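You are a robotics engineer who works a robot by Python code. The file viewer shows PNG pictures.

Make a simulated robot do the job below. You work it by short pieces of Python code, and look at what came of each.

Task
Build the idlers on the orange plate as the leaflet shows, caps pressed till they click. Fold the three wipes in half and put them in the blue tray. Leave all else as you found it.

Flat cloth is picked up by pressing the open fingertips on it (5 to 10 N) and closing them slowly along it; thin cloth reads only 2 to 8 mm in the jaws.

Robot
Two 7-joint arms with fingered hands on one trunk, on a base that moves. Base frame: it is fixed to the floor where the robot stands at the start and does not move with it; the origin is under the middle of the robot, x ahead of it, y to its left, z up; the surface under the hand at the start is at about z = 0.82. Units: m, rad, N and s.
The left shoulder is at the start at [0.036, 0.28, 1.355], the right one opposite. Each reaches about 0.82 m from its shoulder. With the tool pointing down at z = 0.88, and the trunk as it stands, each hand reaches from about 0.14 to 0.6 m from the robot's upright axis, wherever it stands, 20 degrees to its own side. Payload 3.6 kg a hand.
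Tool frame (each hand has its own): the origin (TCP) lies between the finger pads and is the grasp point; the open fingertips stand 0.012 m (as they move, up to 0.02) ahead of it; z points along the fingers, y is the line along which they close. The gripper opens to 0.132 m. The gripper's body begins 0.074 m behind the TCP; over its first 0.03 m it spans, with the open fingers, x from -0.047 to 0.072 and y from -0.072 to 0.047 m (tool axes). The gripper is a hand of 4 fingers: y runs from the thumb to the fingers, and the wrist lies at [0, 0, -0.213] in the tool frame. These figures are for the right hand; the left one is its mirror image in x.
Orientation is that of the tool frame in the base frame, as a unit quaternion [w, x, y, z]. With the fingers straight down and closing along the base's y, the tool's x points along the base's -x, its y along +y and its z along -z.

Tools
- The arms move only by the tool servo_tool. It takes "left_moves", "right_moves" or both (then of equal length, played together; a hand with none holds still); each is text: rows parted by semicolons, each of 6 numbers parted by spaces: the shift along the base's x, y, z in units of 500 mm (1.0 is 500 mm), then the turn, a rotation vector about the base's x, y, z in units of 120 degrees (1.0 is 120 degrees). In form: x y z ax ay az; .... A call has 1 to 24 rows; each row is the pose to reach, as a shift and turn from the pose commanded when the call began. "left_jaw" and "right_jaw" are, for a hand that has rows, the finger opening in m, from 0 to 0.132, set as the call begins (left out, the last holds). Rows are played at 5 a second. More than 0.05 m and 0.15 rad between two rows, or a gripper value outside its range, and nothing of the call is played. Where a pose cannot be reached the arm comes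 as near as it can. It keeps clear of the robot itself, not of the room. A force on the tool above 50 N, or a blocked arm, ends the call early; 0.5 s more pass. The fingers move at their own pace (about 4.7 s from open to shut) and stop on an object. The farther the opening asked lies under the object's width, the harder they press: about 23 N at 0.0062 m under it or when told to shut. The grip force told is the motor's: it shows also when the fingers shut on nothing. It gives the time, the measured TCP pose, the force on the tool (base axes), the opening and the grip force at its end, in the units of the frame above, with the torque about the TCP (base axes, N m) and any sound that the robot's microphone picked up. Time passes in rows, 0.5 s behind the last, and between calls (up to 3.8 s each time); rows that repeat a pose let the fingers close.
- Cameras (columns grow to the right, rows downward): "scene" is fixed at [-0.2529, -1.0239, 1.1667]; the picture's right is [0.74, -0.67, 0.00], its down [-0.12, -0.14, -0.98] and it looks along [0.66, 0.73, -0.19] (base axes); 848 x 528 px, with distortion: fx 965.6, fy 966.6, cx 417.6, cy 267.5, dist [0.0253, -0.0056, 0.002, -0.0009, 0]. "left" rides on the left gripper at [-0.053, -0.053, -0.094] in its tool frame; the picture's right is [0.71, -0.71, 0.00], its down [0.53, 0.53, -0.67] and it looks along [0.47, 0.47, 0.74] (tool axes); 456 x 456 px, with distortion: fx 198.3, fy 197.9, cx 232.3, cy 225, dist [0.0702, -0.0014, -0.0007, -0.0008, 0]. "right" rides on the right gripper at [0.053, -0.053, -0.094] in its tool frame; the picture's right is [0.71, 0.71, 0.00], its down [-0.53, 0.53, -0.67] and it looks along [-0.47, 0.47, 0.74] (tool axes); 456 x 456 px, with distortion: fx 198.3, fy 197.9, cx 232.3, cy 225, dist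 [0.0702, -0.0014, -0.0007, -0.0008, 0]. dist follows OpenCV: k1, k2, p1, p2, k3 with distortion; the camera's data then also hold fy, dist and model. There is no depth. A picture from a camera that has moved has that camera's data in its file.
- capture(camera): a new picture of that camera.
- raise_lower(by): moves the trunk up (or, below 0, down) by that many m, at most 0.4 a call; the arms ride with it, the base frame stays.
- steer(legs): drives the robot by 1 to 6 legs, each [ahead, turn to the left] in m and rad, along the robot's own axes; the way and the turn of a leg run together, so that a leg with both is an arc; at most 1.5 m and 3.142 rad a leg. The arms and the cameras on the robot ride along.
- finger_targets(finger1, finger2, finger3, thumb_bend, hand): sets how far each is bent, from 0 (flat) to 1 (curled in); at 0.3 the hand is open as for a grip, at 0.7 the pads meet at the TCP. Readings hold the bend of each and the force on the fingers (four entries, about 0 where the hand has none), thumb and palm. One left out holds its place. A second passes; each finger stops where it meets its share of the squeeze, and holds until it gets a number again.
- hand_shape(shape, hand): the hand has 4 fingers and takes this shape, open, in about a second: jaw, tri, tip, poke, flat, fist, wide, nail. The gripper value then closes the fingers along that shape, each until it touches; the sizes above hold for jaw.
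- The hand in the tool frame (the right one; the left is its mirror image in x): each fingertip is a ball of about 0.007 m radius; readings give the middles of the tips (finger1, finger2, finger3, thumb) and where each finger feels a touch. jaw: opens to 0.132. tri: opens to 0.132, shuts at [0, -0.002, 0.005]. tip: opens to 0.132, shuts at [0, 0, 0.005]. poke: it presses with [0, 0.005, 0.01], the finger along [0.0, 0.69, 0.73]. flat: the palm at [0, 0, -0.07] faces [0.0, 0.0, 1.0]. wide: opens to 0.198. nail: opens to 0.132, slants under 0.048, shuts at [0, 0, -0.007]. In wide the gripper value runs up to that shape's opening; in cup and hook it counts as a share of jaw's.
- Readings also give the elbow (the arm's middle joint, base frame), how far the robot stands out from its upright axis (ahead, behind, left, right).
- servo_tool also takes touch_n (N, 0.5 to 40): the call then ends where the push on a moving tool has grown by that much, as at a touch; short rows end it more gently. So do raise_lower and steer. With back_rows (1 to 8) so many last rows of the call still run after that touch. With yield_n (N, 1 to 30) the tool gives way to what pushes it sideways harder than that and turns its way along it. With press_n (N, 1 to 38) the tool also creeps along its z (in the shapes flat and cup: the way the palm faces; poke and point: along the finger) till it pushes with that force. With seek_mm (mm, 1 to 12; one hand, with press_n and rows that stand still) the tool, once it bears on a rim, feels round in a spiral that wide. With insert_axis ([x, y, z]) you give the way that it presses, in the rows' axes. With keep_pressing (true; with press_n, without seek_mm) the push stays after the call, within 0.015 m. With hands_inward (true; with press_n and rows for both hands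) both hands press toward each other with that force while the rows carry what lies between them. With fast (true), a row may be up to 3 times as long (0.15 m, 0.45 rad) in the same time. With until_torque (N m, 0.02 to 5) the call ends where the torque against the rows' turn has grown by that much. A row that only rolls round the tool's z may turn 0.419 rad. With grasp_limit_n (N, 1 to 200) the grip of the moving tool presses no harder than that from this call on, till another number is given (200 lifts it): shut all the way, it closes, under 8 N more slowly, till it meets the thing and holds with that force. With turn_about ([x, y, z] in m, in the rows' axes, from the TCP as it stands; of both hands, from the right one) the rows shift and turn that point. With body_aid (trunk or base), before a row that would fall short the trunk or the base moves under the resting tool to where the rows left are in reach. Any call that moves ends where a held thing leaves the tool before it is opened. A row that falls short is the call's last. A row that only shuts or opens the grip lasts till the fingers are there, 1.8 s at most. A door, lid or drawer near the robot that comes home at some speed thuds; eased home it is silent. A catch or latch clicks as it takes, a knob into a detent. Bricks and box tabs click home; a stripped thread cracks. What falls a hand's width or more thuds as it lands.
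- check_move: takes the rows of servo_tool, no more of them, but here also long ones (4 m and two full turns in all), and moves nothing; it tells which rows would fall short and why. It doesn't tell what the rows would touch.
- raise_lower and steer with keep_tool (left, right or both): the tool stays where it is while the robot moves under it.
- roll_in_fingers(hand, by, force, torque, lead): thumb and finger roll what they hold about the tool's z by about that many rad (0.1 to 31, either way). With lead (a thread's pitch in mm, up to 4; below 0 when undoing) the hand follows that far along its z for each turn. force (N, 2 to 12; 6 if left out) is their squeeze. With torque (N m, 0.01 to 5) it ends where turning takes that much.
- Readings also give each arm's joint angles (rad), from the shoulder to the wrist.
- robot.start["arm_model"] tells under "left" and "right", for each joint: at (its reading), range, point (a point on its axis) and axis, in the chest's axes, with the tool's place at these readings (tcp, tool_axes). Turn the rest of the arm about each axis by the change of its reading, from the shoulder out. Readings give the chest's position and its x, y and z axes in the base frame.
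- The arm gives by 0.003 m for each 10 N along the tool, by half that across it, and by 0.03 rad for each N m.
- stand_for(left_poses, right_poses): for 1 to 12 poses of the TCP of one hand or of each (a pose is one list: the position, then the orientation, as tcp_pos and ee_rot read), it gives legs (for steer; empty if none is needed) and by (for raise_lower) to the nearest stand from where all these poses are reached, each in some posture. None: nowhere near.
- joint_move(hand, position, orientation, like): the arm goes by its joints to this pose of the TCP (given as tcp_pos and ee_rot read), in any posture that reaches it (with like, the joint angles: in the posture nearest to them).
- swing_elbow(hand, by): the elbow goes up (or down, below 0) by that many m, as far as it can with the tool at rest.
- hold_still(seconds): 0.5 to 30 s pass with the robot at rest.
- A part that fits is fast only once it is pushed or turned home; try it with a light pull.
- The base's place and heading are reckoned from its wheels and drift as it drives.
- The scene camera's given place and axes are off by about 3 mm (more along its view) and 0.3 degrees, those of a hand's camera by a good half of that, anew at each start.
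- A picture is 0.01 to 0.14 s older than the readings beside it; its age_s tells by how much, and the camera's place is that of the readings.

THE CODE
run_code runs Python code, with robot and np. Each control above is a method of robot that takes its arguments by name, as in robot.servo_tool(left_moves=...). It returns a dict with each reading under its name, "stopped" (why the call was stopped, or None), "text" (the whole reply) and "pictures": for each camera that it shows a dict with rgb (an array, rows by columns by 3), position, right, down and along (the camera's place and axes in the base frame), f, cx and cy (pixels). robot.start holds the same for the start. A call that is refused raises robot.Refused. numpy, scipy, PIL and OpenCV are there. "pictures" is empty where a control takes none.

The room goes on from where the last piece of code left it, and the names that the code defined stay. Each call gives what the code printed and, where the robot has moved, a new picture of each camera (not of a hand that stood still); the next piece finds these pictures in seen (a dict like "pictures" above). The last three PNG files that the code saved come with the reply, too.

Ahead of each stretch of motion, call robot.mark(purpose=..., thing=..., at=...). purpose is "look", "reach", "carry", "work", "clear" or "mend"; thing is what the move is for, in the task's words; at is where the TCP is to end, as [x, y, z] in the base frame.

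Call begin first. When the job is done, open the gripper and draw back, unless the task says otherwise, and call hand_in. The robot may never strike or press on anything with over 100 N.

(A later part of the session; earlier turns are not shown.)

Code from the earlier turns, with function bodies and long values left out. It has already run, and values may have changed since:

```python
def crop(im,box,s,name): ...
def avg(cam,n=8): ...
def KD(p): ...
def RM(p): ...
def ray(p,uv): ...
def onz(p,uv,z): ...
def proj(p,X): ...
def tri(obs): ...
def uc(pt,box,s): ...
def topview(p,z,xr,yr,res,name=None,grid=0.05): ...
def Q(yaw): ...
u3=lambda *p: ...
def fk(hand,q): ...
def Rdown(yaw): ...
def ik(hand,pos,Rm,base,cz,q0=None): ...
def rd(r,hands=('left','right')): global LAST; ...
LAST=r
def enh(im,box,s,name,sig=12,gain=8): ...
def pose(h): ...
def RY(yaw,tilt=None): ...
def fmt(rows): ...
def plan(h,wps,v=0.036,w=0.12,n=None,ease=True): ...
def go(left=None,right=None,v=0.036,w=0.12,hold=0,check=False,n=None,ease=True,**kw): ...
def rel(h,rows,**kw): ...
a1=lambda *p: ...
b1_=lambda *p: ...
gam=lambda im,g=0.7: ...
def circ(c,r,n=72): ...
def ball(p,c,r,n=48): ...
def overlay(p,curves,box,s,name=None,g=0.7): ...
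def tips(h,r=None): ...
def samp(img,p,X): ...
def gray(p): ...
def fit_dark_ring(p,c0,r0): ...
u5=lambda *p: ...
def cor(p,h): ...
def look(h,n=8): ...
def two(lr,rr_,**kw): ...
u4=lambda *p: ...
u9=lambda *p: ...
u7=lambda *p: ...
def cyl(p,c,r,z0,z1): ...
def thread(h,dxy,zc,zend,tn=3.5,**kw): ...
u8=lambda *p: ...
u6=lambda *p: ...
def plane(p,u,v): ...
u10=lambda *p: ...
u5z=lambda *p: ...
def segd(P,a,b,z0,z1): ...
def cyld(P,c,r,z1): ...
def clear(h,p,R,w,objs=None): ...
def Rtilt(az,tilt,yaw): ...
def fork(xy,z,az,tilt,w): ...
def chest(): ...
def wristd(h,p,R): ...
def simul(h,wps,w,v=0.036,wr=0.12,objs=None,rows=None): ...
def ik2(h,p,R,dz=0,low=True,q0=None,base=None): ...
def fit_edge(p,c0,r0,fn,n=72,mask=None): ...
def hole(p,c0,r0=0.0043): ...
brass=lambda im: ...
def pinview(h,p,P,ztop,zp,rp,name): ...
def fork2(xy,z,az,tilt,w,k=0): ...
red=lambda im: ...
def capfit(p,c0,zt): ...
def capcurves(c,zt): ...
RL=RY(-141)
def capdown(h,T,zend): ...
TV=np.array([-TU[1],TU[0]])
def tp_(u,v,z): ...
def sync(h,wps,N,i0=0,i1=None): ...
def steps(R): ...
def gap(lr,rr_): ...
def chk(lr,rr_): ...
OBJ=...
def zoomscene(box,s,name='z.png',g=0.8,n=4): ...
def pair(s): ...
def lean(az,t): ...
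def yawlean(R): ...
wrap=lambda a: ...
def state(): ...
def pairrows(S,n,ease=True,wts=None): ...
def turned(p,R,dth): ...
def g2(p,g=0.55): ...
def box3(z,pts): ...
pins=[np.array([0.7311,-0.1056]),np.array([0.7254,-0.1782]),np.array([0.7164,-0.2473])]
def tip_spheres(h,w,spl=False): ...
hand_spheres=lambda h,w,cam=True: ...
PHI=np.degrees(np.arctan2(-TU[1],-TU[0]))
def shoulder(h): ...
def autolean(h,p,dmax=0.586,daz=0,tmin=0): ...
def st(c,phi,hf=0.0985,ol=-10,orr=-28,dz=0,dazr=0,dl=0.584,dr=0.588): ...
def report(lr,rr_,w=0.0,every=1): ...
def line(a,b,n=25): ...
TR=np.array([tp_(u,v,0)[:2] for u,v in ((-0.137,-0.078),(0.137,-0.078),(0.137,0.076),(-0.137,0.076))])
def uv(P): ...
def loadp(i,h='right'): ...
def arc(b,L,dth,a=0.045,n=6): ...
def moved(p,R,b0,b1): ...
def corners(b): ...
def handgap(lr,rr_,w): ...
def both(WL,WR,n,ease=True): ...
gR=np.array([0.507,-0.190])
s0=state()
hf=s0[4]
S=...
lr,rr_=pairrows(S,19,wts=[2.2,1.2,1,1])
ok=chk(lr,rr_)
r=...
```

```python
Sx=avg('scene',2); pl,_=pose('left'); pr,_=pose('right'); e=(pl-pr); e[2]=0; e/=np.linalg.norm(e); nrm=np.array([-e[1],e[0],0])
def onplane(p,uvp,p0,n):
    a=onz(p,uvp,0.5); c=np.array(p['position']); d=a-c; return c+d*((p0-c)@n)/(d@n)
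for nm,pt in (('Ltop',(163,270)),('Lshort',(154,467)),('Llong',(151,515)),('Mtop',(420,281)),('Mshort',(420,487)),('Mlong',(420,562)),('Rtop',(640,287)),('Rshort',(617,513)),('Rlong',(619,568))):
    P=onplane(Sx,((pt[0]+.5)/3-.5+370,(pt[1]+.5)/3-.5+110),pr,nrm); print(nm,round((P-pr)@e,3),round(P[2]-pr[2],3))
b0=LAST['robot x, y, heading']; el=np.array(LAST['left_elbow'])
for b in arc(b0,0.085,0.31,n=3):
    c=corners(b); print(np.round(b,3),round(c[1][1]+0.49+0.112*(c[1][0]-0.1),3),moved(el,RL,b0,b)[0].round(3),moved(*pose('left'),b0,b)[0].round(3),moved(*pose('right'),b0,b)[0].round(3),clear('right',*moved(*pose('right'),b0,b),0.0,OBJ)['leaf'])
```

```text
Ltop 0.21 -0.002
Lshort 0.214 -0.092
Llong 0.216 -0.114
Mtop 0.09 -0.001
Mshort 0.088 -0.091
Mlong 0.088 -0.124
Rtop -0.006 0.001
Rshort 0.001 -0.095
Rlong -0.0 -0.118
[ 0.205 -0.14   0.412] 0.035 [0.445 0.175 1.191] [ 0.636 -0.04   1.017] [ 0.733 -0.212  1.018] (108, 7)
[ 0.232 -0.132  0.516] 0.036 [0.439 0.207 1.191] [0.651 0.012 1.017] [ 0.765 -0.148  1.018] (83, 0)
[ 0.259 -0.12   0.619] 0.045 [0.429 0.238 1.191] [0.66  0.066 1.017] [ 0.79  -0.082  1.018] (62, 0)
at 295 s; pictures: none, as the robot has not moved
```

```python
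robot.mark(purpose='carry',thing='green wipe',at=[0.79,-0.08,1.02])
r=robot.steer(legs=[[0.082,0.31]]); rd(r); print(r['robot x, y, heading'],shoulder('left'),shoulder('right')); print(state().round(3))
PL=look('left',6); PR=look('right',6)
cs=box3(0.856,TR)+sum([capcurves(c,0.865) for c in pins],[])
overlay(PL,cs,(0,130,260,290),4,'o.png',g=0.5); overlay(PR,cs,(0,0,360,240),3,'o2.png',g=0.5);
```

```text
t 296.7 stopped: None
left pos [0.6548 0.0701 1.0166] q [0.001 0.486 0.874 0.   ] F [0.1, -0.2, 0.0] T [0.02, 0.01, 0.0] w 0.0101 g 14.9 elb [0.4219, 0.238, 1.191] 
   ff [0.1, 0.0, 0.0, 0.0, 0.0, 0.1] j [1.527, 0.106, -1.073, 1.215, 1.389, -1.728, 1.286]
right pos [ 0.786  -0.0777  1.0179] q [-0.001  0.86  -0.51   0.002] F [-0.5, 0.5, 0.1] T [-0.09, -0.07, 0.0] w 0.0144 g 14.6 elb [0.767, -0.367, 1.222] 
   ff [0.0, 0.0, 0.0, 0.0, 0.0, 0.0] j [1.274, 1.127, -1.101, 1.848, -1.546, 1.604, 1.11]
[0.2547, -0.1209, 0.634] [0.125  0.1272 1.2082] [ 0.4551 -0.3264  1.208 ]
[  0.72   -0.004   1.017 131.595   0.099  -0.001  -0.1     0.056  -0.256   0.018  -9.749 -12.933]
at 298 s; pictures: scene, right, left, o.png, o2.png
```

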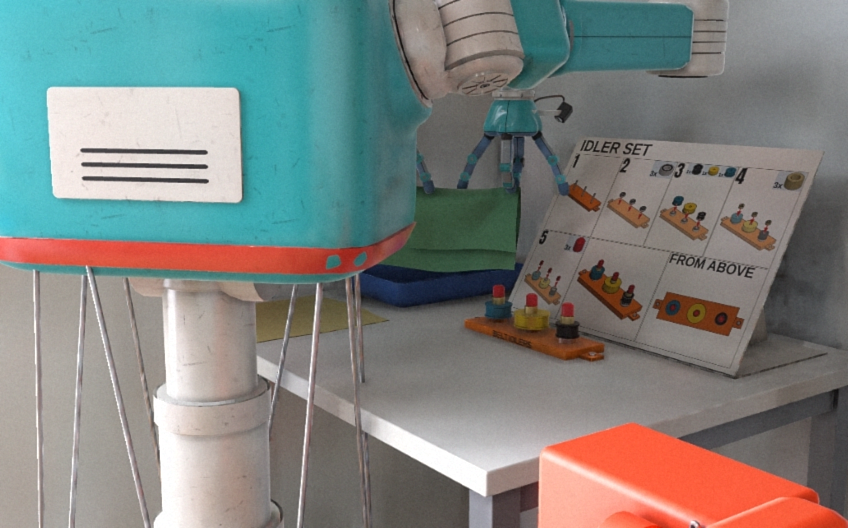

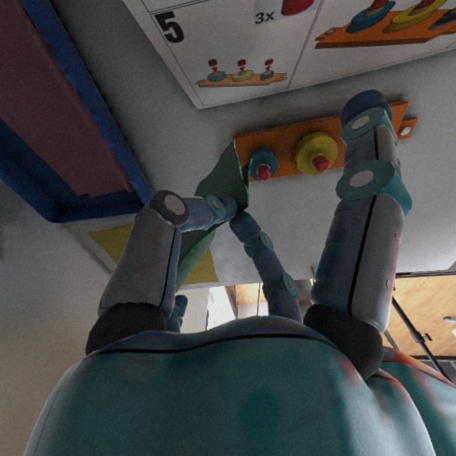

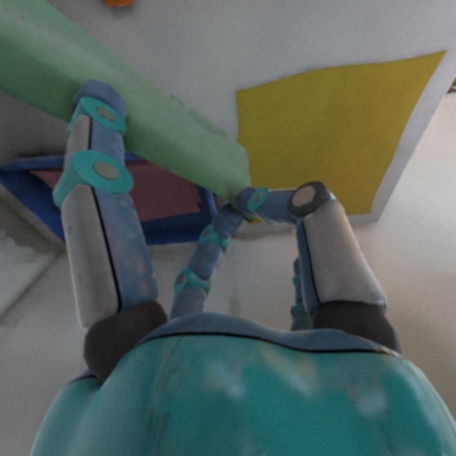

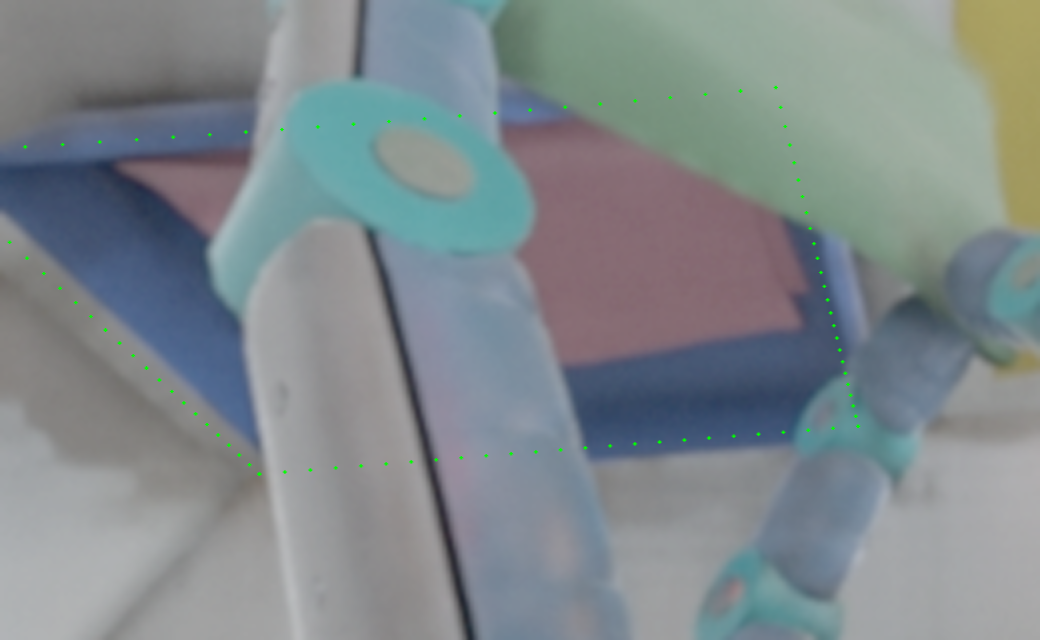

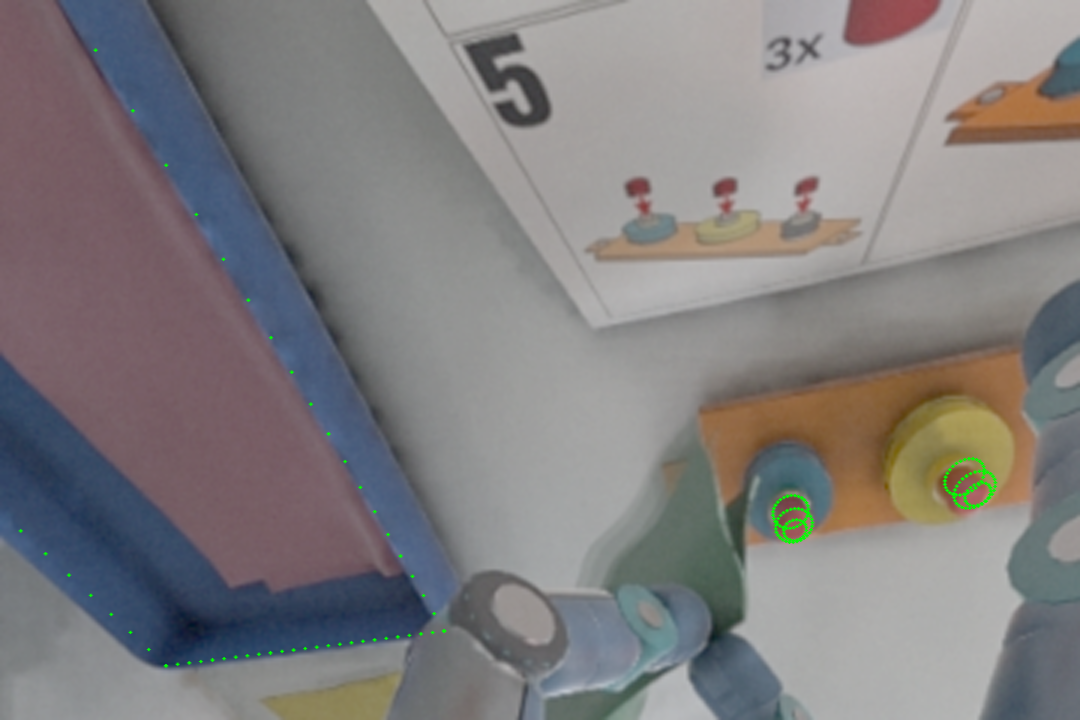

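```python
f3=lambda x,y:((x+.5)/3-.5,(y+.5)/3-.5); f4=lambda x,y:((x+.5)/4-.5,(y+.5)/4-.5+130)
print('R cam',[uv(onz(PR,f3(*q),0.824)) for q in ((230,586),(272,591),(398,575))])
print('L cam',[uv(onz(PL,f4(*q),0.822)) for q in ((802,328),(808,291),(117,163))])
U0=-0.004
def stg(v,z,dazr=0): return st(tp_(U0,v,z),PHI,hf=0.0985,dazr=dazr)
S1=[st((0.728,0.052,1.025),152,orr=-13),st((0.79,0.088,1.015),168,orr=-18),stg(-0.05,0.992),stg(-0.056,0.957)]
lr,rr_=pairrows(S1,16); ok=chk(lr,rr_); report(lr,rr_)
S2=[stg(-0.055,0.946),stg(-0.044,0.934),stg(-0.058,0.921),stg(-0.040,0.907),stg(-0.014,0.888),stg(0.004,0.872),stg(0.018,0.856)]
print(np.round(S2,3))
for s in S2:
    A,B=pair(s); print(clear('left',*A,0,{}),clear('right',*B,0,{}))
```

```text
R cam [array([-0.112,  0.042]), array([-0.118,  0.022]), array([-0.118, -0.05 ])]
L cam [array([-0.114,  0.044]), array([-0.121,  0.024]), array([ 0.118, -0.057])]
(np.float64(0.02), np.float64(0.085)) (np.float64(0.027), np.float64(0.108)) every row is in reach
0 [0.652 0.074 1.019] tray (160, 1) tab (190, 2) wall 183 [0.53, 0.257] | [ 0.789 -0.068  1.02 ] tray (171, 2) tab (191, 2) leaf (62, 0) 0.422
1 [0.649 0.079 1.021] tray (163, 1) tab (192, 2) wall 181 [0.526, 0.262] | [ 0.793 -0.056  1.021] tray (169, 2) tab (193, 2) leaf (58, 0) 0.433
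2 [0.646 0.084 1.022] tray (166, 1) tab (194, 2) wall 179 [0.523, 0.268] | [ 0.798 -0.042  1.023] tray (166, 2) tab (195, 2) leaf (54, 0) 0.446
3 [0.643 0.089 1.024] tray (165, 0) tab (196, 2) wall 178 [0.521, 0.273] | [ 0.803 -0.026  1.024] tray (163, 2) tab (196, 2) leaf (48, 0) 0.461
4 [0.642 0.094 1.025] tray (163, 0) tab (197, 2) wall 175 [0.519, 0.277] | [ 0.809 -0.009  1.025] tray (161, 2) tab (197, 2) leaf (42, 0) 0.476
5 [0.641 0.099 1.025] tray (161, 0) tab (197, 2) wall 171 [0.518, 0.28] | [0.816 0.007 1.025] tray (159, 2) tab (197, 2) leaf (35, 0) 0.492
6 [0.647 0.102 1.024] tray (159, 0) tab (196, 2) wall 167 [0.524, 0.277] | [0.829 0.025 1.024] tray (157, 2) tab (196, 2) leaf (33, 0) 0.514
7 [0.662 0.106 1.021] tray (155, 0) tab (193, 2) wall 162 [0.538, 0.266] | [0.849 0.044 1.021] tray (155, 2) tab (193, 2) leaf (45, 0) 0.541
8 [0.68  0.108 1.018] tray (151, 0) tab (190, 2) wall 158 [0.556, 0.247] | [0.871 0.059 1.018] tray (151, 3) tab (190, 2) leaf (65, 0) 0.567
9 [0.697 0.108 1.014] tray (147, 0) tab (186, 2) wall 155 [0.572, 0.225] | [0.89  0.069 1.014] tray (147, 1) tab (186, 2) leaf (80, 0) 0.587
10 [0.717 0.108 1.01 ] tray (143, 3) tab (178, 2) wall 154 [0.58, 0.211] | [0.911 0.076 1.01 ] tray (143, 1) tab (180, 2) leaf (89, 1) 0.593
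11 [0.736 0.108 1.004] tray (137, 2) tab (166, 2) wall 154 [0.583, 0.207] | [0.931 0.081 1.004] tray (137, 1) tab (172, 2) leaf (85, 5) 0.59
12 [0.746 0.108 0.996] tray (122, 2) tab (154, 2) wall 153 [0.582, 0.207] | [0.942 0.084 0.996] tray (129, 1) tab (163, 2) leaf (82, 5) 0.587
13 [0.748 0.107 0.986] tray (112, 2) tab (144, 2) wall 154 [0.583, 0.207] | [0.943 0.084 0.986] tray (119, 1) tab (153, 2) leaf (80, 5) 0.586
14 [0.747 0.105 0.971] tray (97, 2) tab (129, 2) wall 156 [0.583, 0.205] | [0.943 0.081 0.971] tray (104, 1) tab (138, 2) leaf (76, 5) 0.586
15 [0.747 0.102 0.957] tray (85, 2) tab (115, 2) wall 159 [0.583, 0.202] | [0.943 0.078 0.957] tray (90, 1) tab (124, 2) leaf (72, 5) 0.587
[[  0.845   0.091   0.946 173.053   0.098   0.    -11.491   0.448 -10.379  -8.632 -10.    -28.   ]
 [  0.846   0.102   0.934 173.053   0.098   0.    -11.997   0.257 -12.18  -10.375 -10.    -28.   ]
 [  0.845   0.088   0.921 173.053   0.098   0.    -11.988   0.525 -10.407  -8.599 -10.    -28.   ]
 [  0.847   0.106   0.907 173.053   0.098   0.    -12.999   0.195 -13.654 -11.729 -10.    -28.   ]
 [  0.85    0.132   0.888 173.053   0.098   0.    -14.995  -0.393 -18.898 -17.121 -10.    -28.   ]
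 [  0.852   0.15    0.872 173.053   0.098   0.    -16.975  -0.925 -22.974 -21.551 -10.    -28.   ]
 [  0.854   0.163   0.856 173.053   0.098   0.    -18.945  -1.447 -27.373 -26.357 -10.    -28.   ]]
{'leaf': (130, 0), 'tray': (75, 2), 'table': (103, 2), 'wall': (158, 6)} {'leaf': (72, 5), 'tray': (79, 1), 'table': (113, 2), 'wall': (166, 2)}
{'leaf': (137, 0), 'tray': (64, 2), 'table': (90, 2), 'wall': (148, 1)} {'leaf': (80, 6), 'tray': (71, 1), 'table': (101, 2), 'wall': (155, 2)}
{'leaf': (122, 0), 'tray': (53, 2), 'table': (77, 2), 'wall': (161, 6)} {'leaf': (67, 6), 'tray': (54, 1), 'table': (88, 2), 'wall': (169, 2)}
{'leaf': (136, 0), 'tray': (43, 2), 'table': (62, 2), 'wall': (144, 1)} {'leaf': (71, 6), 'tray': (47, 1), 'table': (73, 2), 'wall': (151, 2)}
{'leaf': (148, 7), 'tray': (33, 2), 'table': (41, 2), 'wall': (118, 1)} {'leaf': (75, 6), 'tray': (38, 0), 'table': (53, 2), 'wall': (124, 2)}
{'leaf': (154, 7), 'tray': (28, 3), 'table': (23, 2), 'wall': (101, 1)} {'leaf': (74, 6), 'tray': (25, 2), 'table': (36, 2), 'wall': (105, 2)}
{'leaf': (159, 7), 'tray': (19, 3), 'table': (5, 2), 'wall': (87, 1)} {'leaf': (69, 6), 'tray': (10, 2), 'table': (20, 2), 'wall': (90, 2)}
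at 302 s; pictures: scene
```

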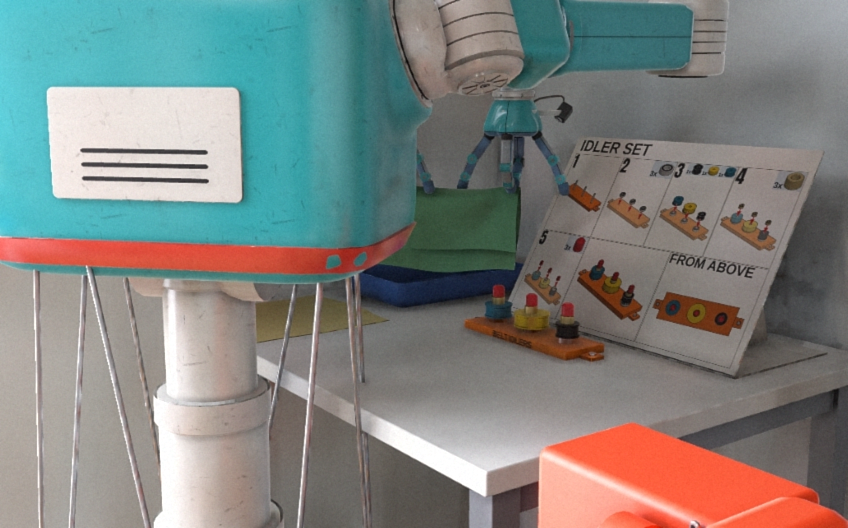

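```python
robot.mark(purpose='carry',thing='green wipe',at=list(pair(S1[-1])[1][0]))
r=two(lr,rr_); print(state().round(3))
PL=look('left',6); PR=look('right',6)
cs=box3(0.856,TR)+[line(tp_(U0-0.11,-0.056,0.84),tp_(U0+0.11,-0.056,0.84))]
overlay(PL,cs,(0,0,400,320),2.5,'o.png',g=0.5); overlay(PR,cs,(60,60,380,370),3,'o2.png',g=0.45)
zoomscene((330,150,610,340),3.5,g=0.6);
```

```text
t 305.3 stopped: None
left pos [0.747  0.1008 0.9567] q [0.096 0.148 0.984 0.008] F [0.1, 0.0, 0.0] T [0.0, 0.02, 0.01] w 0.0094 g 15.0 elb [0.4311, 0.1972, 1.1662] 
   ff [0.0, 0.0, 0.0, 0.0, 0.1, 0.0] j [1.484, -0.047, -1.061, 0.775, 1.183, -1.428, 1.7]
right pos [0.9422 0.0773 0.9563] q [-0.096  0.948 -0.298  0.064] F [-0.7, 0.3, 0.3] T [-0.07, -0.07, -0.01] w 0.0144 g 14.7 elb [0.7411, -0.193, 1.1861] 
   ff [0.0, 0.0, 0.1, 0.1, 0.1, 0.0] j [1.396, 0.555, -1.216, 0.74, -1.742, 1.293, 0.129]
  >> left joints allow a turn about the tool's z of: [4.712, -1.222] | right joints allow a turn about the tool's z of: [2.793, -3.142]
[  0.845   0.089   0.956 173.135   0.098   0.    -11.035   0.731 -10.314  -8.31  -10.242 -28.036]
at 306 s; pictures: scene, right, left, o.png, o2.png, z.png
```

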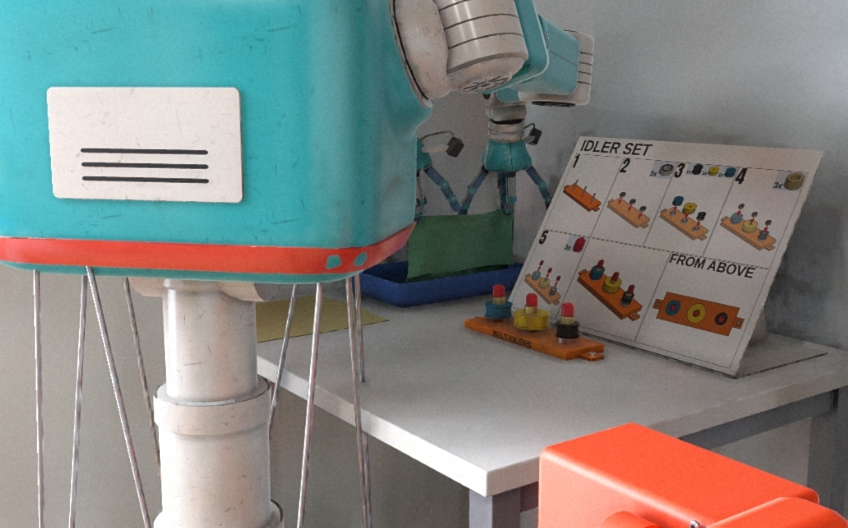

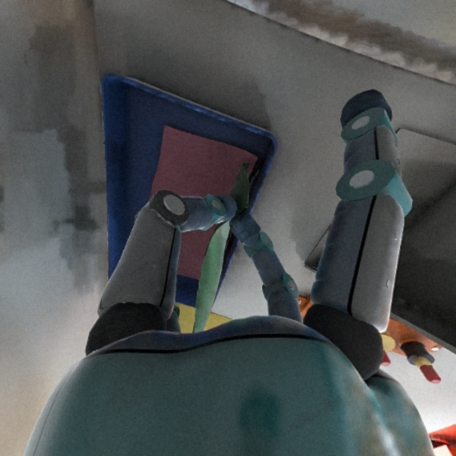

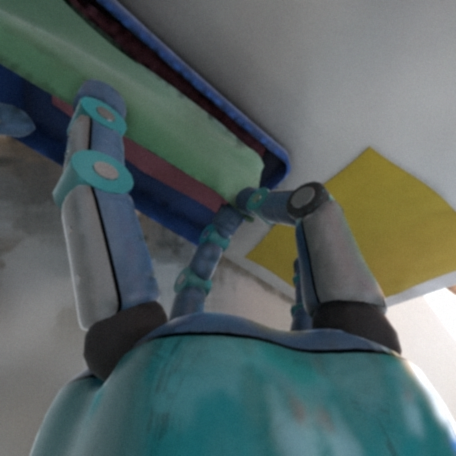

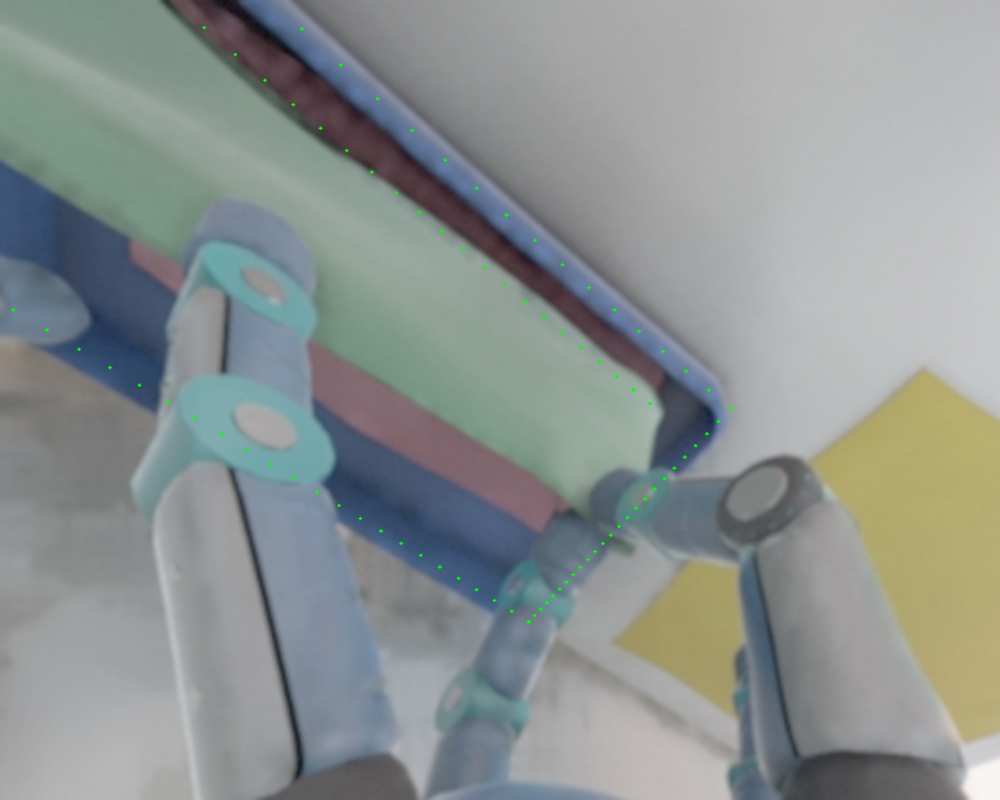

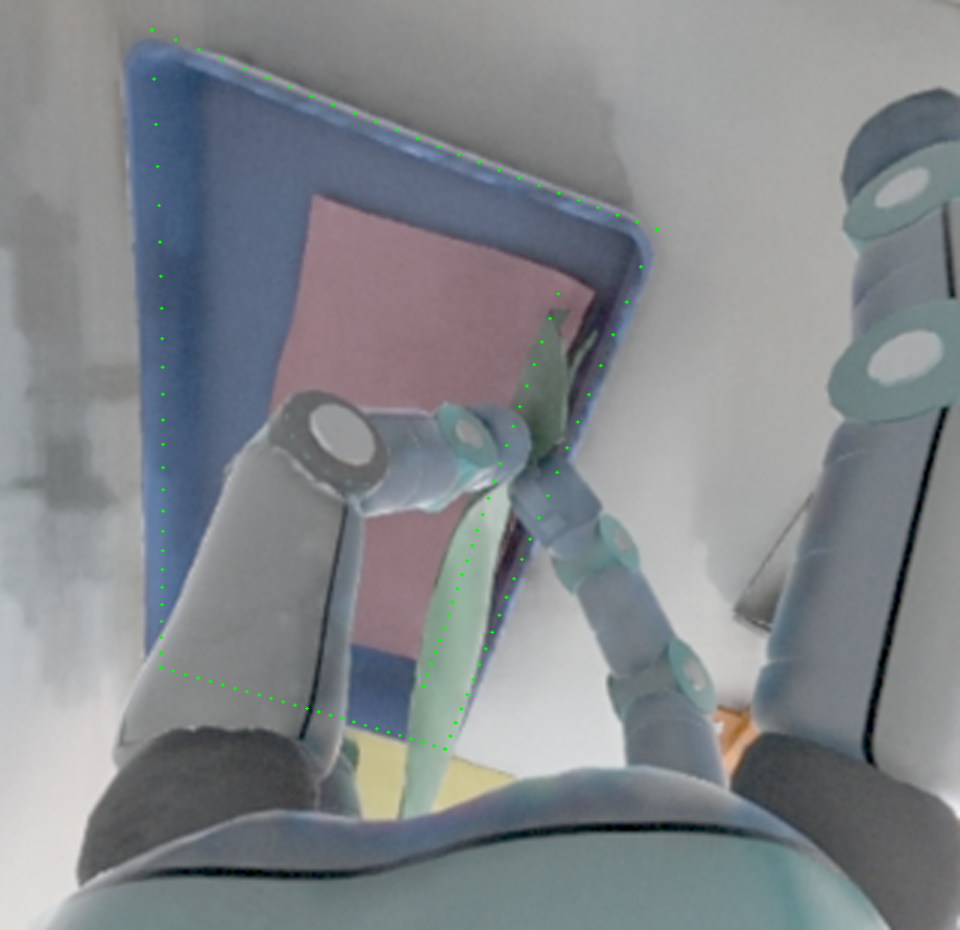

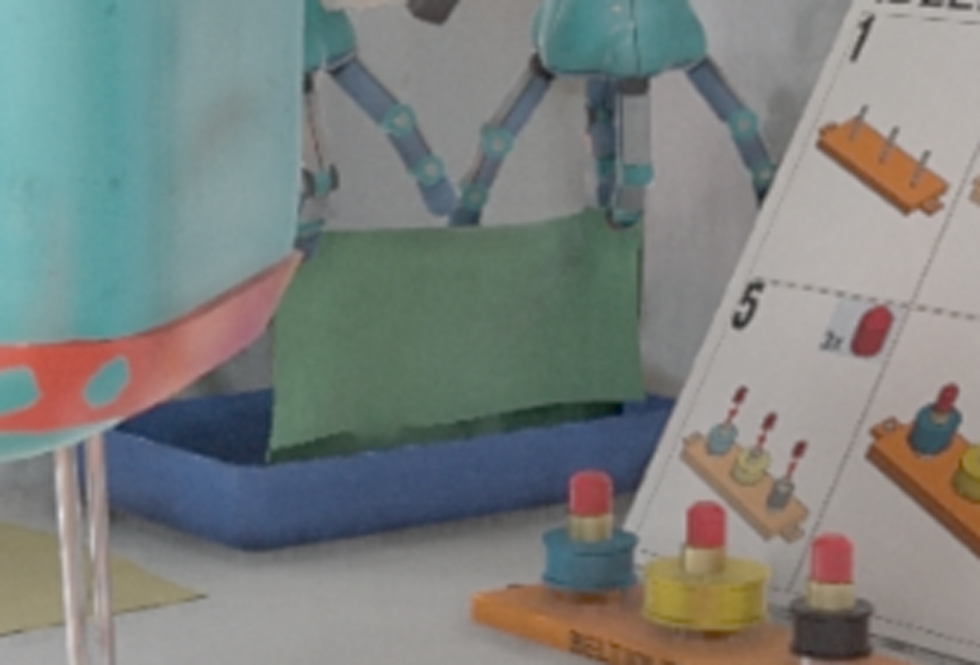

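```python
S2a=[stg(-0.052,0.946),stg(-0.042,0.934),stg(-0.054,0.921)]
lr,rr_=pairrows(S2a,9); ok=chk(lr,rr_)
robot.mark(purpose='work',thing='green wipe',at=list(pair(S2a[-1])[1][0]))
r=two(lr,rr_); print(state().round(3))
PL=look('left',6); PR=look('right',6)
cs=box3(0.856,TR)
overlay(PL,cs,(0,0,400,320),2.5,'o.png',g=0.5); overlay(PR,cs,(130,100,320,330),4.5,'o2.png',g=0.42)
zoomscene((370,190,570,320),5,g=0.55);
```

```text
(np.float64(0.007), np.float64(0.005)) (np.float64(0.007), np.float64(0.021)) every row is in reach
t 308.0 stopped: None
left pos [0.7469 0.1048 0.9208] q [0.103 0.144 0.984 0.013] F [0.0, -0.2, 0.1] T [0.03, -0.01, 0.01] w 0.0094 g 14.3 elb [0.4278, 0.1968, 1.15] 
   ff [0.1, 0.0, 0.2, 0.0, 0.1, 0.1] j [1.438, -0.052, -1.133, 0.764, 1.18, -1.346, 1.712]
right pos [0.943  0.0806 0.9212] q [-0.106  0.946 -0.298  0.068] F [-0.6, 0.3, 0.2] T [-0.07, -0.06, -0.01] w 0.0144 g 15.1 elb [0.7372, -0.19, 1.1669] 
   ff [0.0, 0.0, 0.0, 0.0, 0.1, 0.1] j [1.349, 0.524, -1.229, 0.709, -1.763, 1.213, 0.124]
  >> left joints allow a turn about the tool's z of: [4.712, -1.222] | right joints allow a turn about the tool's z of: [2.967, -3.142]
[  0.845   0.093   0.921 172.965   0.099  -0.    -11.917   0.236 -11.114  -9.271  -9.616 -27.935]
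at 308 s; pictures: scene, right, left, o.png, o2.png, z.png
```

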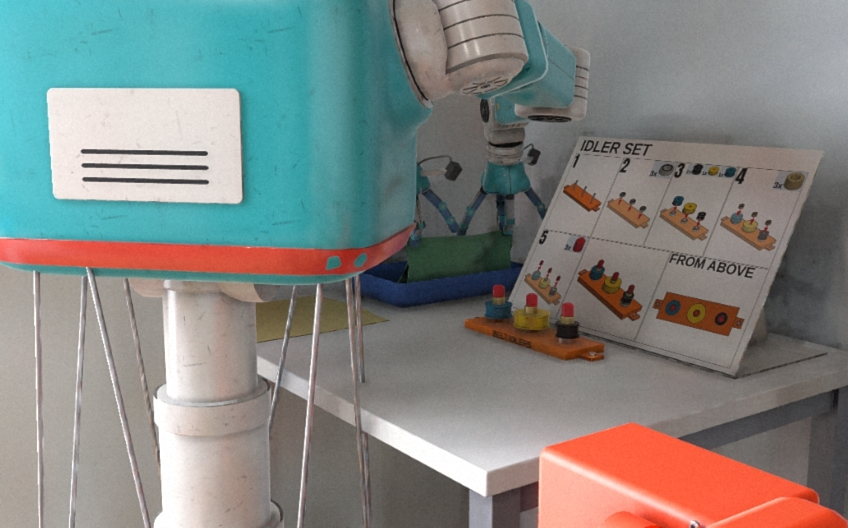

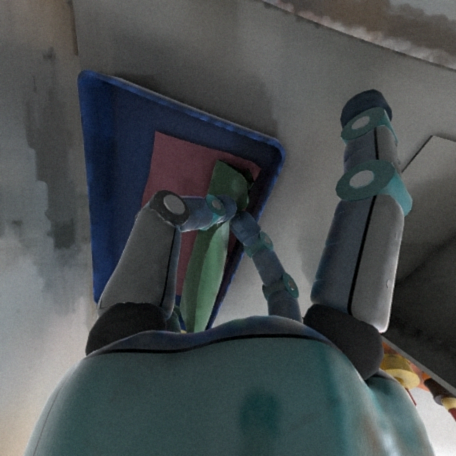

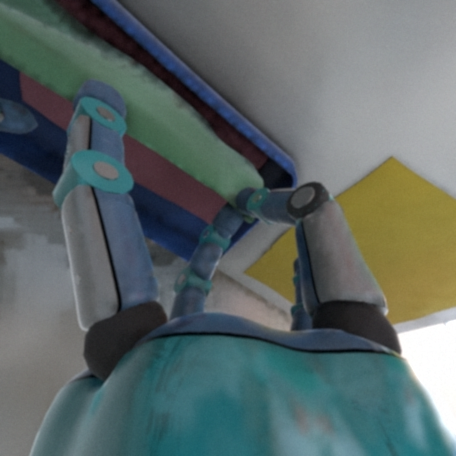

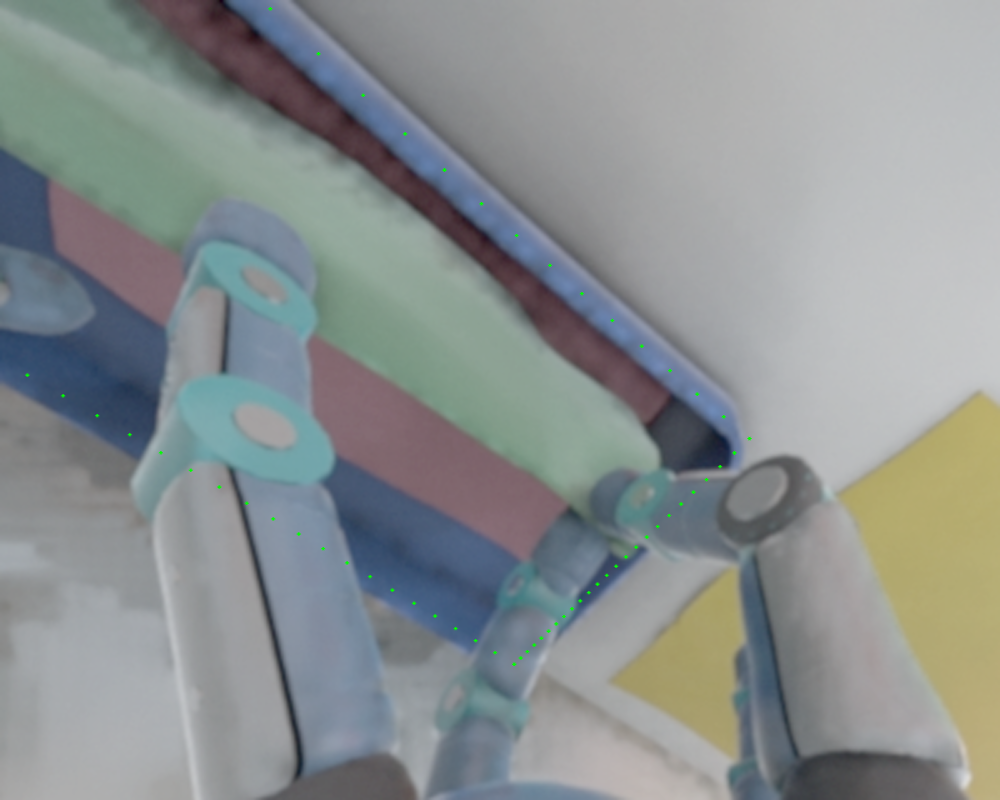

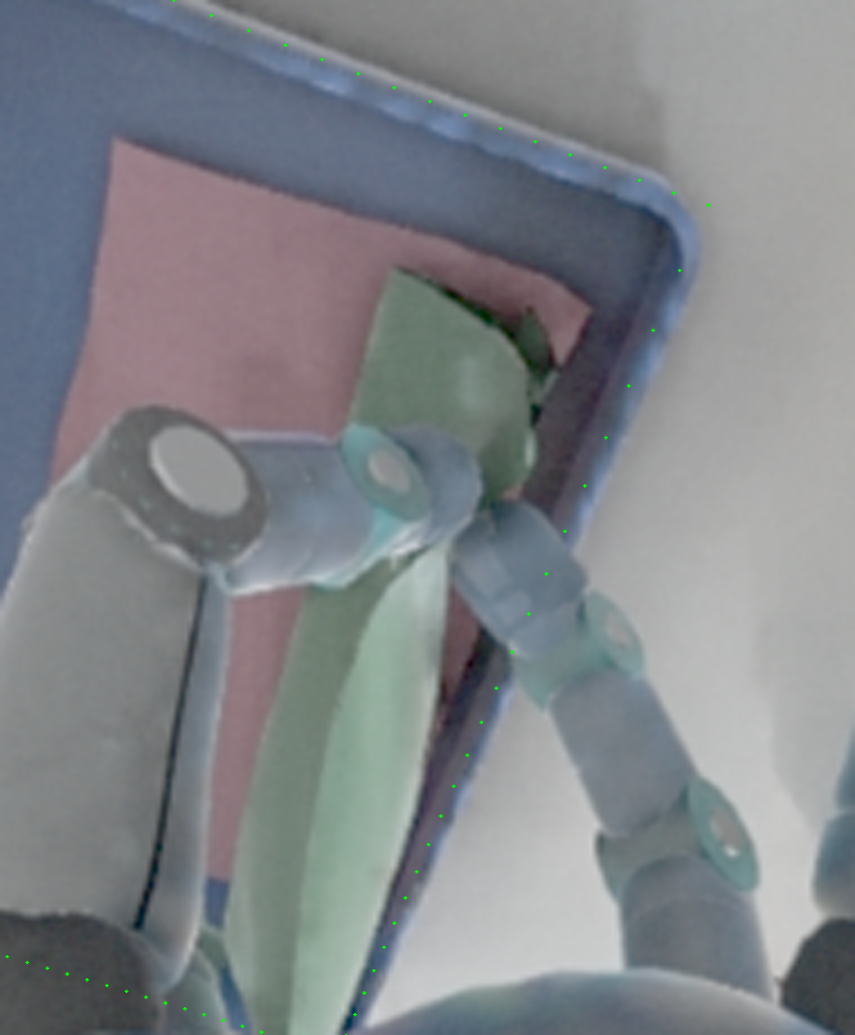

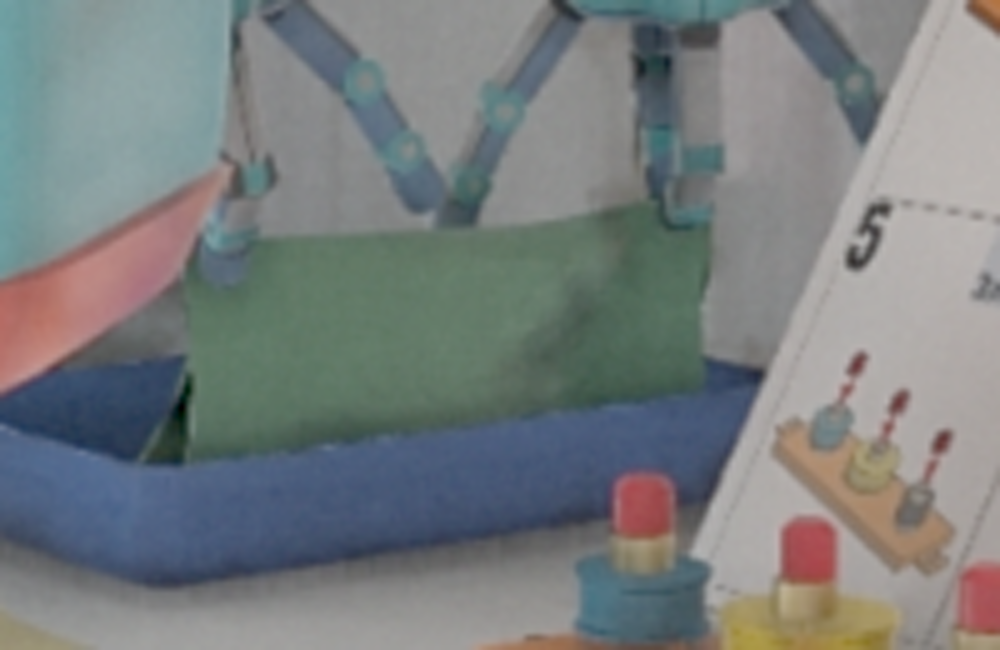

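```python
S2b=[stg(-0.040,0.909),stg(-0.013,0.889),stg(0.007,0.873),stg(0.023,0.858)]
lr,rr_=pairrows(S2b,13); ok=chk(lr,rr_); report(lr[-1:],rr_[-1:])
if ok:
    robot.mark(purpose='carry',thing='green wipe',at=list(pair(S2b[-1])[1][0]))
    r=two(lr,rr_); print(state().round(3))
    PL=look('left',6); PR=look('right',6)
    overlay(PL,cs,(0,0,400,320),2.5,'o.png',g=0.5); overlay(PR,cs,(100,110,430,360),3,'o2.png',g=0.42)
    zoomscene((370,190,570,320),5,g=0.55);
```

```text
(np.float64(0.01), np.float64(0.012)) (np.float64(0.01), np.float64(0.042)) every row is in reach
0 [0.757 0.18  0.858] tray (20, 3) tab (7, 2) wall 82 [0.584, 0.237] | [0.952 0.157 0.858] tray (5, 2) tab (22, 2) leaf (71, 6) 0.587
t 311.2 stopped: None
left pos [0.7571 0.1803 0.8587] q [0.161 0.146 0.975 0.037] F [0.1, -0.4, 0.0] T [0.07, -0.02, 0.03] w 0.0094 g 15.2 elb [0.407, 0.23, 1.1121] 
   ff [0.0, 0.0, 0.0, 0.0, 0.0, 0.1] j [1.295, 0.04, -1.166, 0.749, 1.075, -1.122, 1.604]
right pos [0.9524 0.1564 0.8572] q [-0.298  0.898 -0.284  0.157] F [-0.7, 0.2, 0.4] T [-0.07, -0.02, -0.02] w 0.0144 g 15.0 elb [0.7151, -0.1759, 1.113] 
   ff [0.0, 0.0, 0.0, 0.1, 0.0, 0.0] j [1.218, 0.401, -1.311, 0.686, -2.087, 0.649, 0.414]
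  >> left joints allow a turn about the tool's z of: [4.538, -1.571] | right joints allow a turn about the tool's z of: [2.793, -3.491]
[  0.855   0.168   0.858 173.023   0.098   0.001 -18.968  -1.468 -27.99  -27.668 -10.056 -28.123]
at 311 s; pictures: scene, right, left, o.png, o2.png, z.png
```

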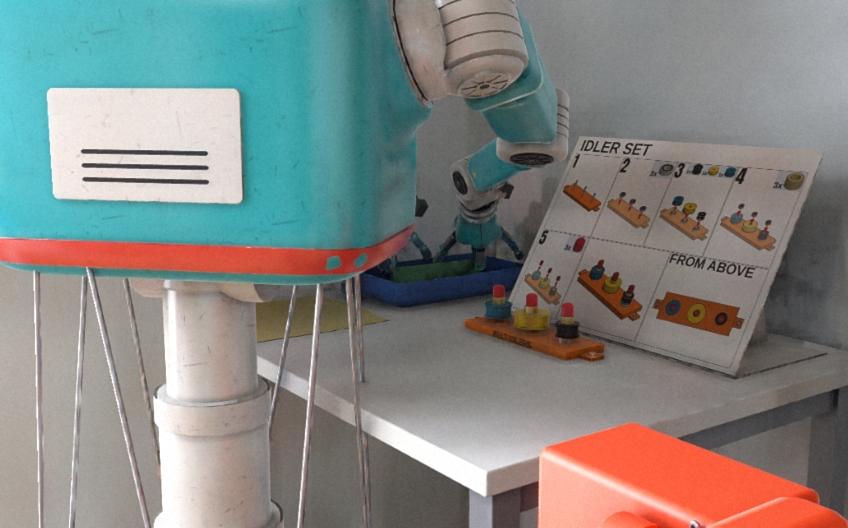

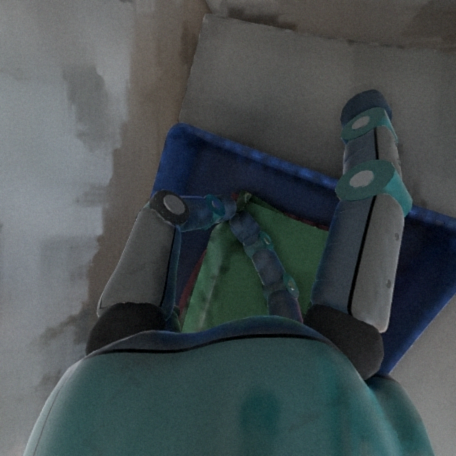

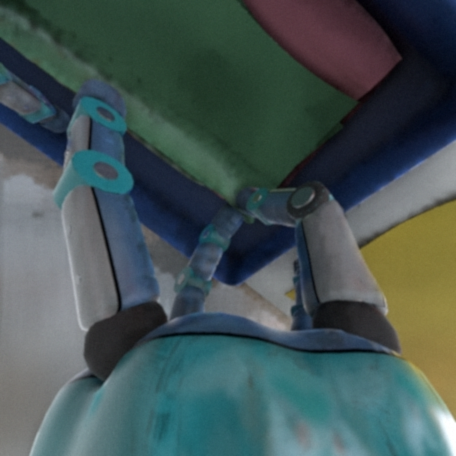

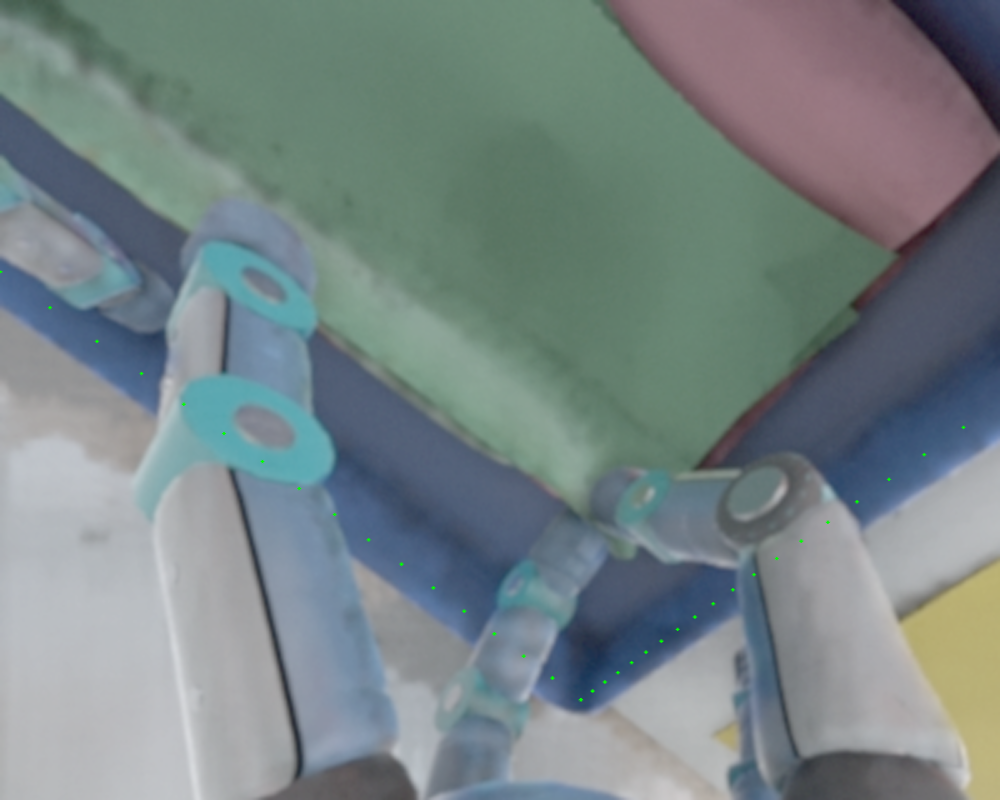

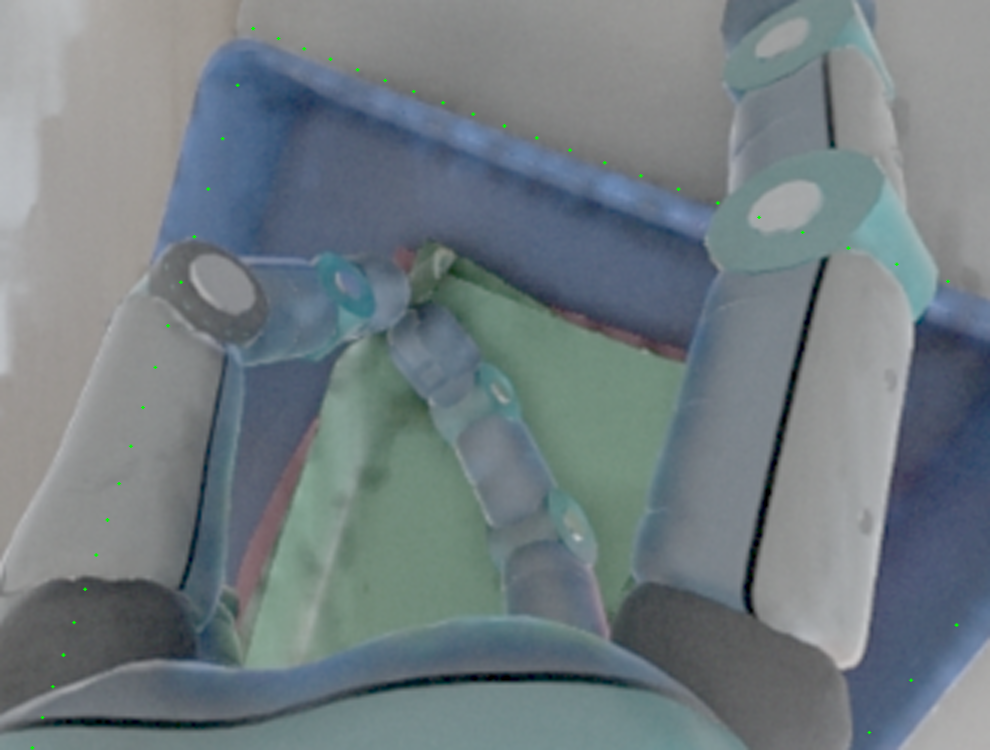

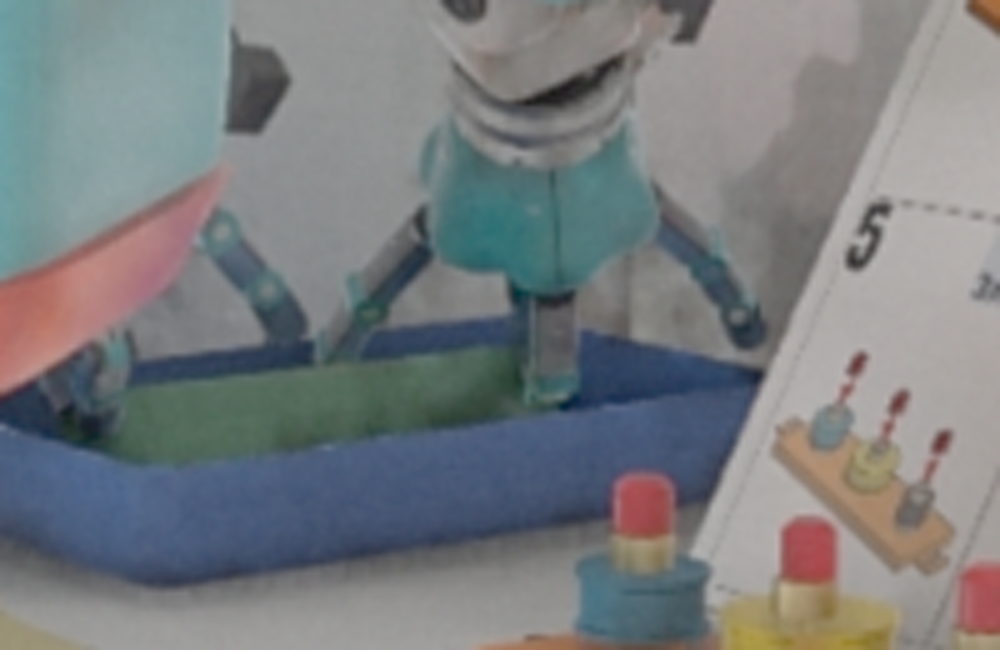

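```python
f=lambda x,y:((x+.5)/2.5-.5,(y+.5)/2.5-.5)
print('top',uv(onz(PL,f(897,255),0.828)),'bottom',uv(onz(PL,f(858,317),0.826)),'edge mid',uv(onz(PL,f(600,0),0.83)),'pink fold',uv(onz(PL,f(1000,148),0.83)))
TR=np.array([tp_(u,v,0)[:2] for u,v in ((-0.139,-0.074),(0.134,-0.074),(0.134,0.080),(-0.139,0.080))])
for v,z in ((0.023,0.858),(0.031,0.860),(0.036,0.866),(0.04,0.875)):
    A,B=pair(stg(v,z)); SPL=False; c0=(clear('left',*A,0,{})['tray'],clear('right',*B,0,{})['tray']); SPL=True
    print(v,z,c0,clear('left',*A,0.024,{}),clear('right',*B,0.024,{}))
```

```text
top [-0.113 -0.05 ] bottom [-0.117 -0.04 ] edge mid [-0.044 -0.044] pink fold [-0.112 -0.067]
0.023 0.858 ((22, 3), (9, 2)) {'leaf': (163, 7), 'tray': (20, 3), 'table': (13, 2), 'wall': (79, 1)} {'leaf': (71, 6), 'tray': (6, 2), 'table': (19, 1), 'wall': (81, 2)}
0.031 0.86 ((22, 1), (0, 2)) {'leaf': (170, 7), 'tray': (16, 1), 'table': (14, 2), 'wall': (71, 1)} {'leaf': (73, 6), 'tray': (-2, 2), 'table': (20, 1), 'wall': (73, 2)}
0.036 0.866 ((22, 1), (-5, 2)) {'leaf': (175, 7), 'tray': (17, 1), 'table': (20, 2), 'wall': (66, 1)} {'leaf': (77, 6), 'tray': (-3, 2), 'table': (25, 1), 'wall': (68, 2)}
0.04 0.875 ((26, 2), (0, 2)) {'leaf': (180, 7), 'tray': (20, 1), 'table': (30, 2), 'wall': (62, 1)} {'leaf': (82, 6), 'tray': (7, 2), 'table': (34, 1), 'wall': (64, 2)}
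at 311 s; pictures: none, as the robot has not moved
```

```python
robot.mark(purpose='clear',thing='green wipe',at=[0.95,0.16,0.875])
rows=[np.r_[TV*a,b] for a,b in ((0.002,0.001),(0.004,0.004),(0.006,0.009),(0.007,0.016))]
r=two(rows,rows,left_jaw=0.026,right_jaw=0.026)
PL=look('left',6); PR=look('right',6)
overlay(PL,[],(0,0,420,320),2.4,'o.png',g=0.45); overlay(PR,[],(100,110,430,360),3,'o2.png',g=0.42);
```

```text
t 312.5 stopped: None
left pos [0.7573 0.1868 0.8743] q [0.16  0.147 0.975 0.036] F [-0.1, -0.3, 0.0] T [0.05, 0.0, 0.04] w 0.0259 g 0.2 elb [0.406, 0.238, 1.1192] 
   ff [0.1, 0.1, 0.0, 0.0, 0.0, 0.0] j [1.309, 0.068, -1.148, 0.784, 1.084, -1.154, 1.604]
right pos [0.9532 0.1639 0.8747] q [-0.298  0.898 -0.284  0.157] F [-0.3, 0.5, 0.1] T [-0.09, -0.03, -0.06] w 0.0252 g 0.0 elb [0.7161, -0.172, 1.122] 
   ff [0.0, 0.0, 0.1, 0.1, 0.0, 0.0] j [1.248, 0.401, -1.302, 0.686, -2.07, 0.679, 0.403]
  >> left joints allow a turn about the tool's z of: [4.538, -1.571] | right joints allow a turn about the tool's z of: [2.793, -3.491]
at 312 s; pictures: scene, right, left, o.png, o2.png
```

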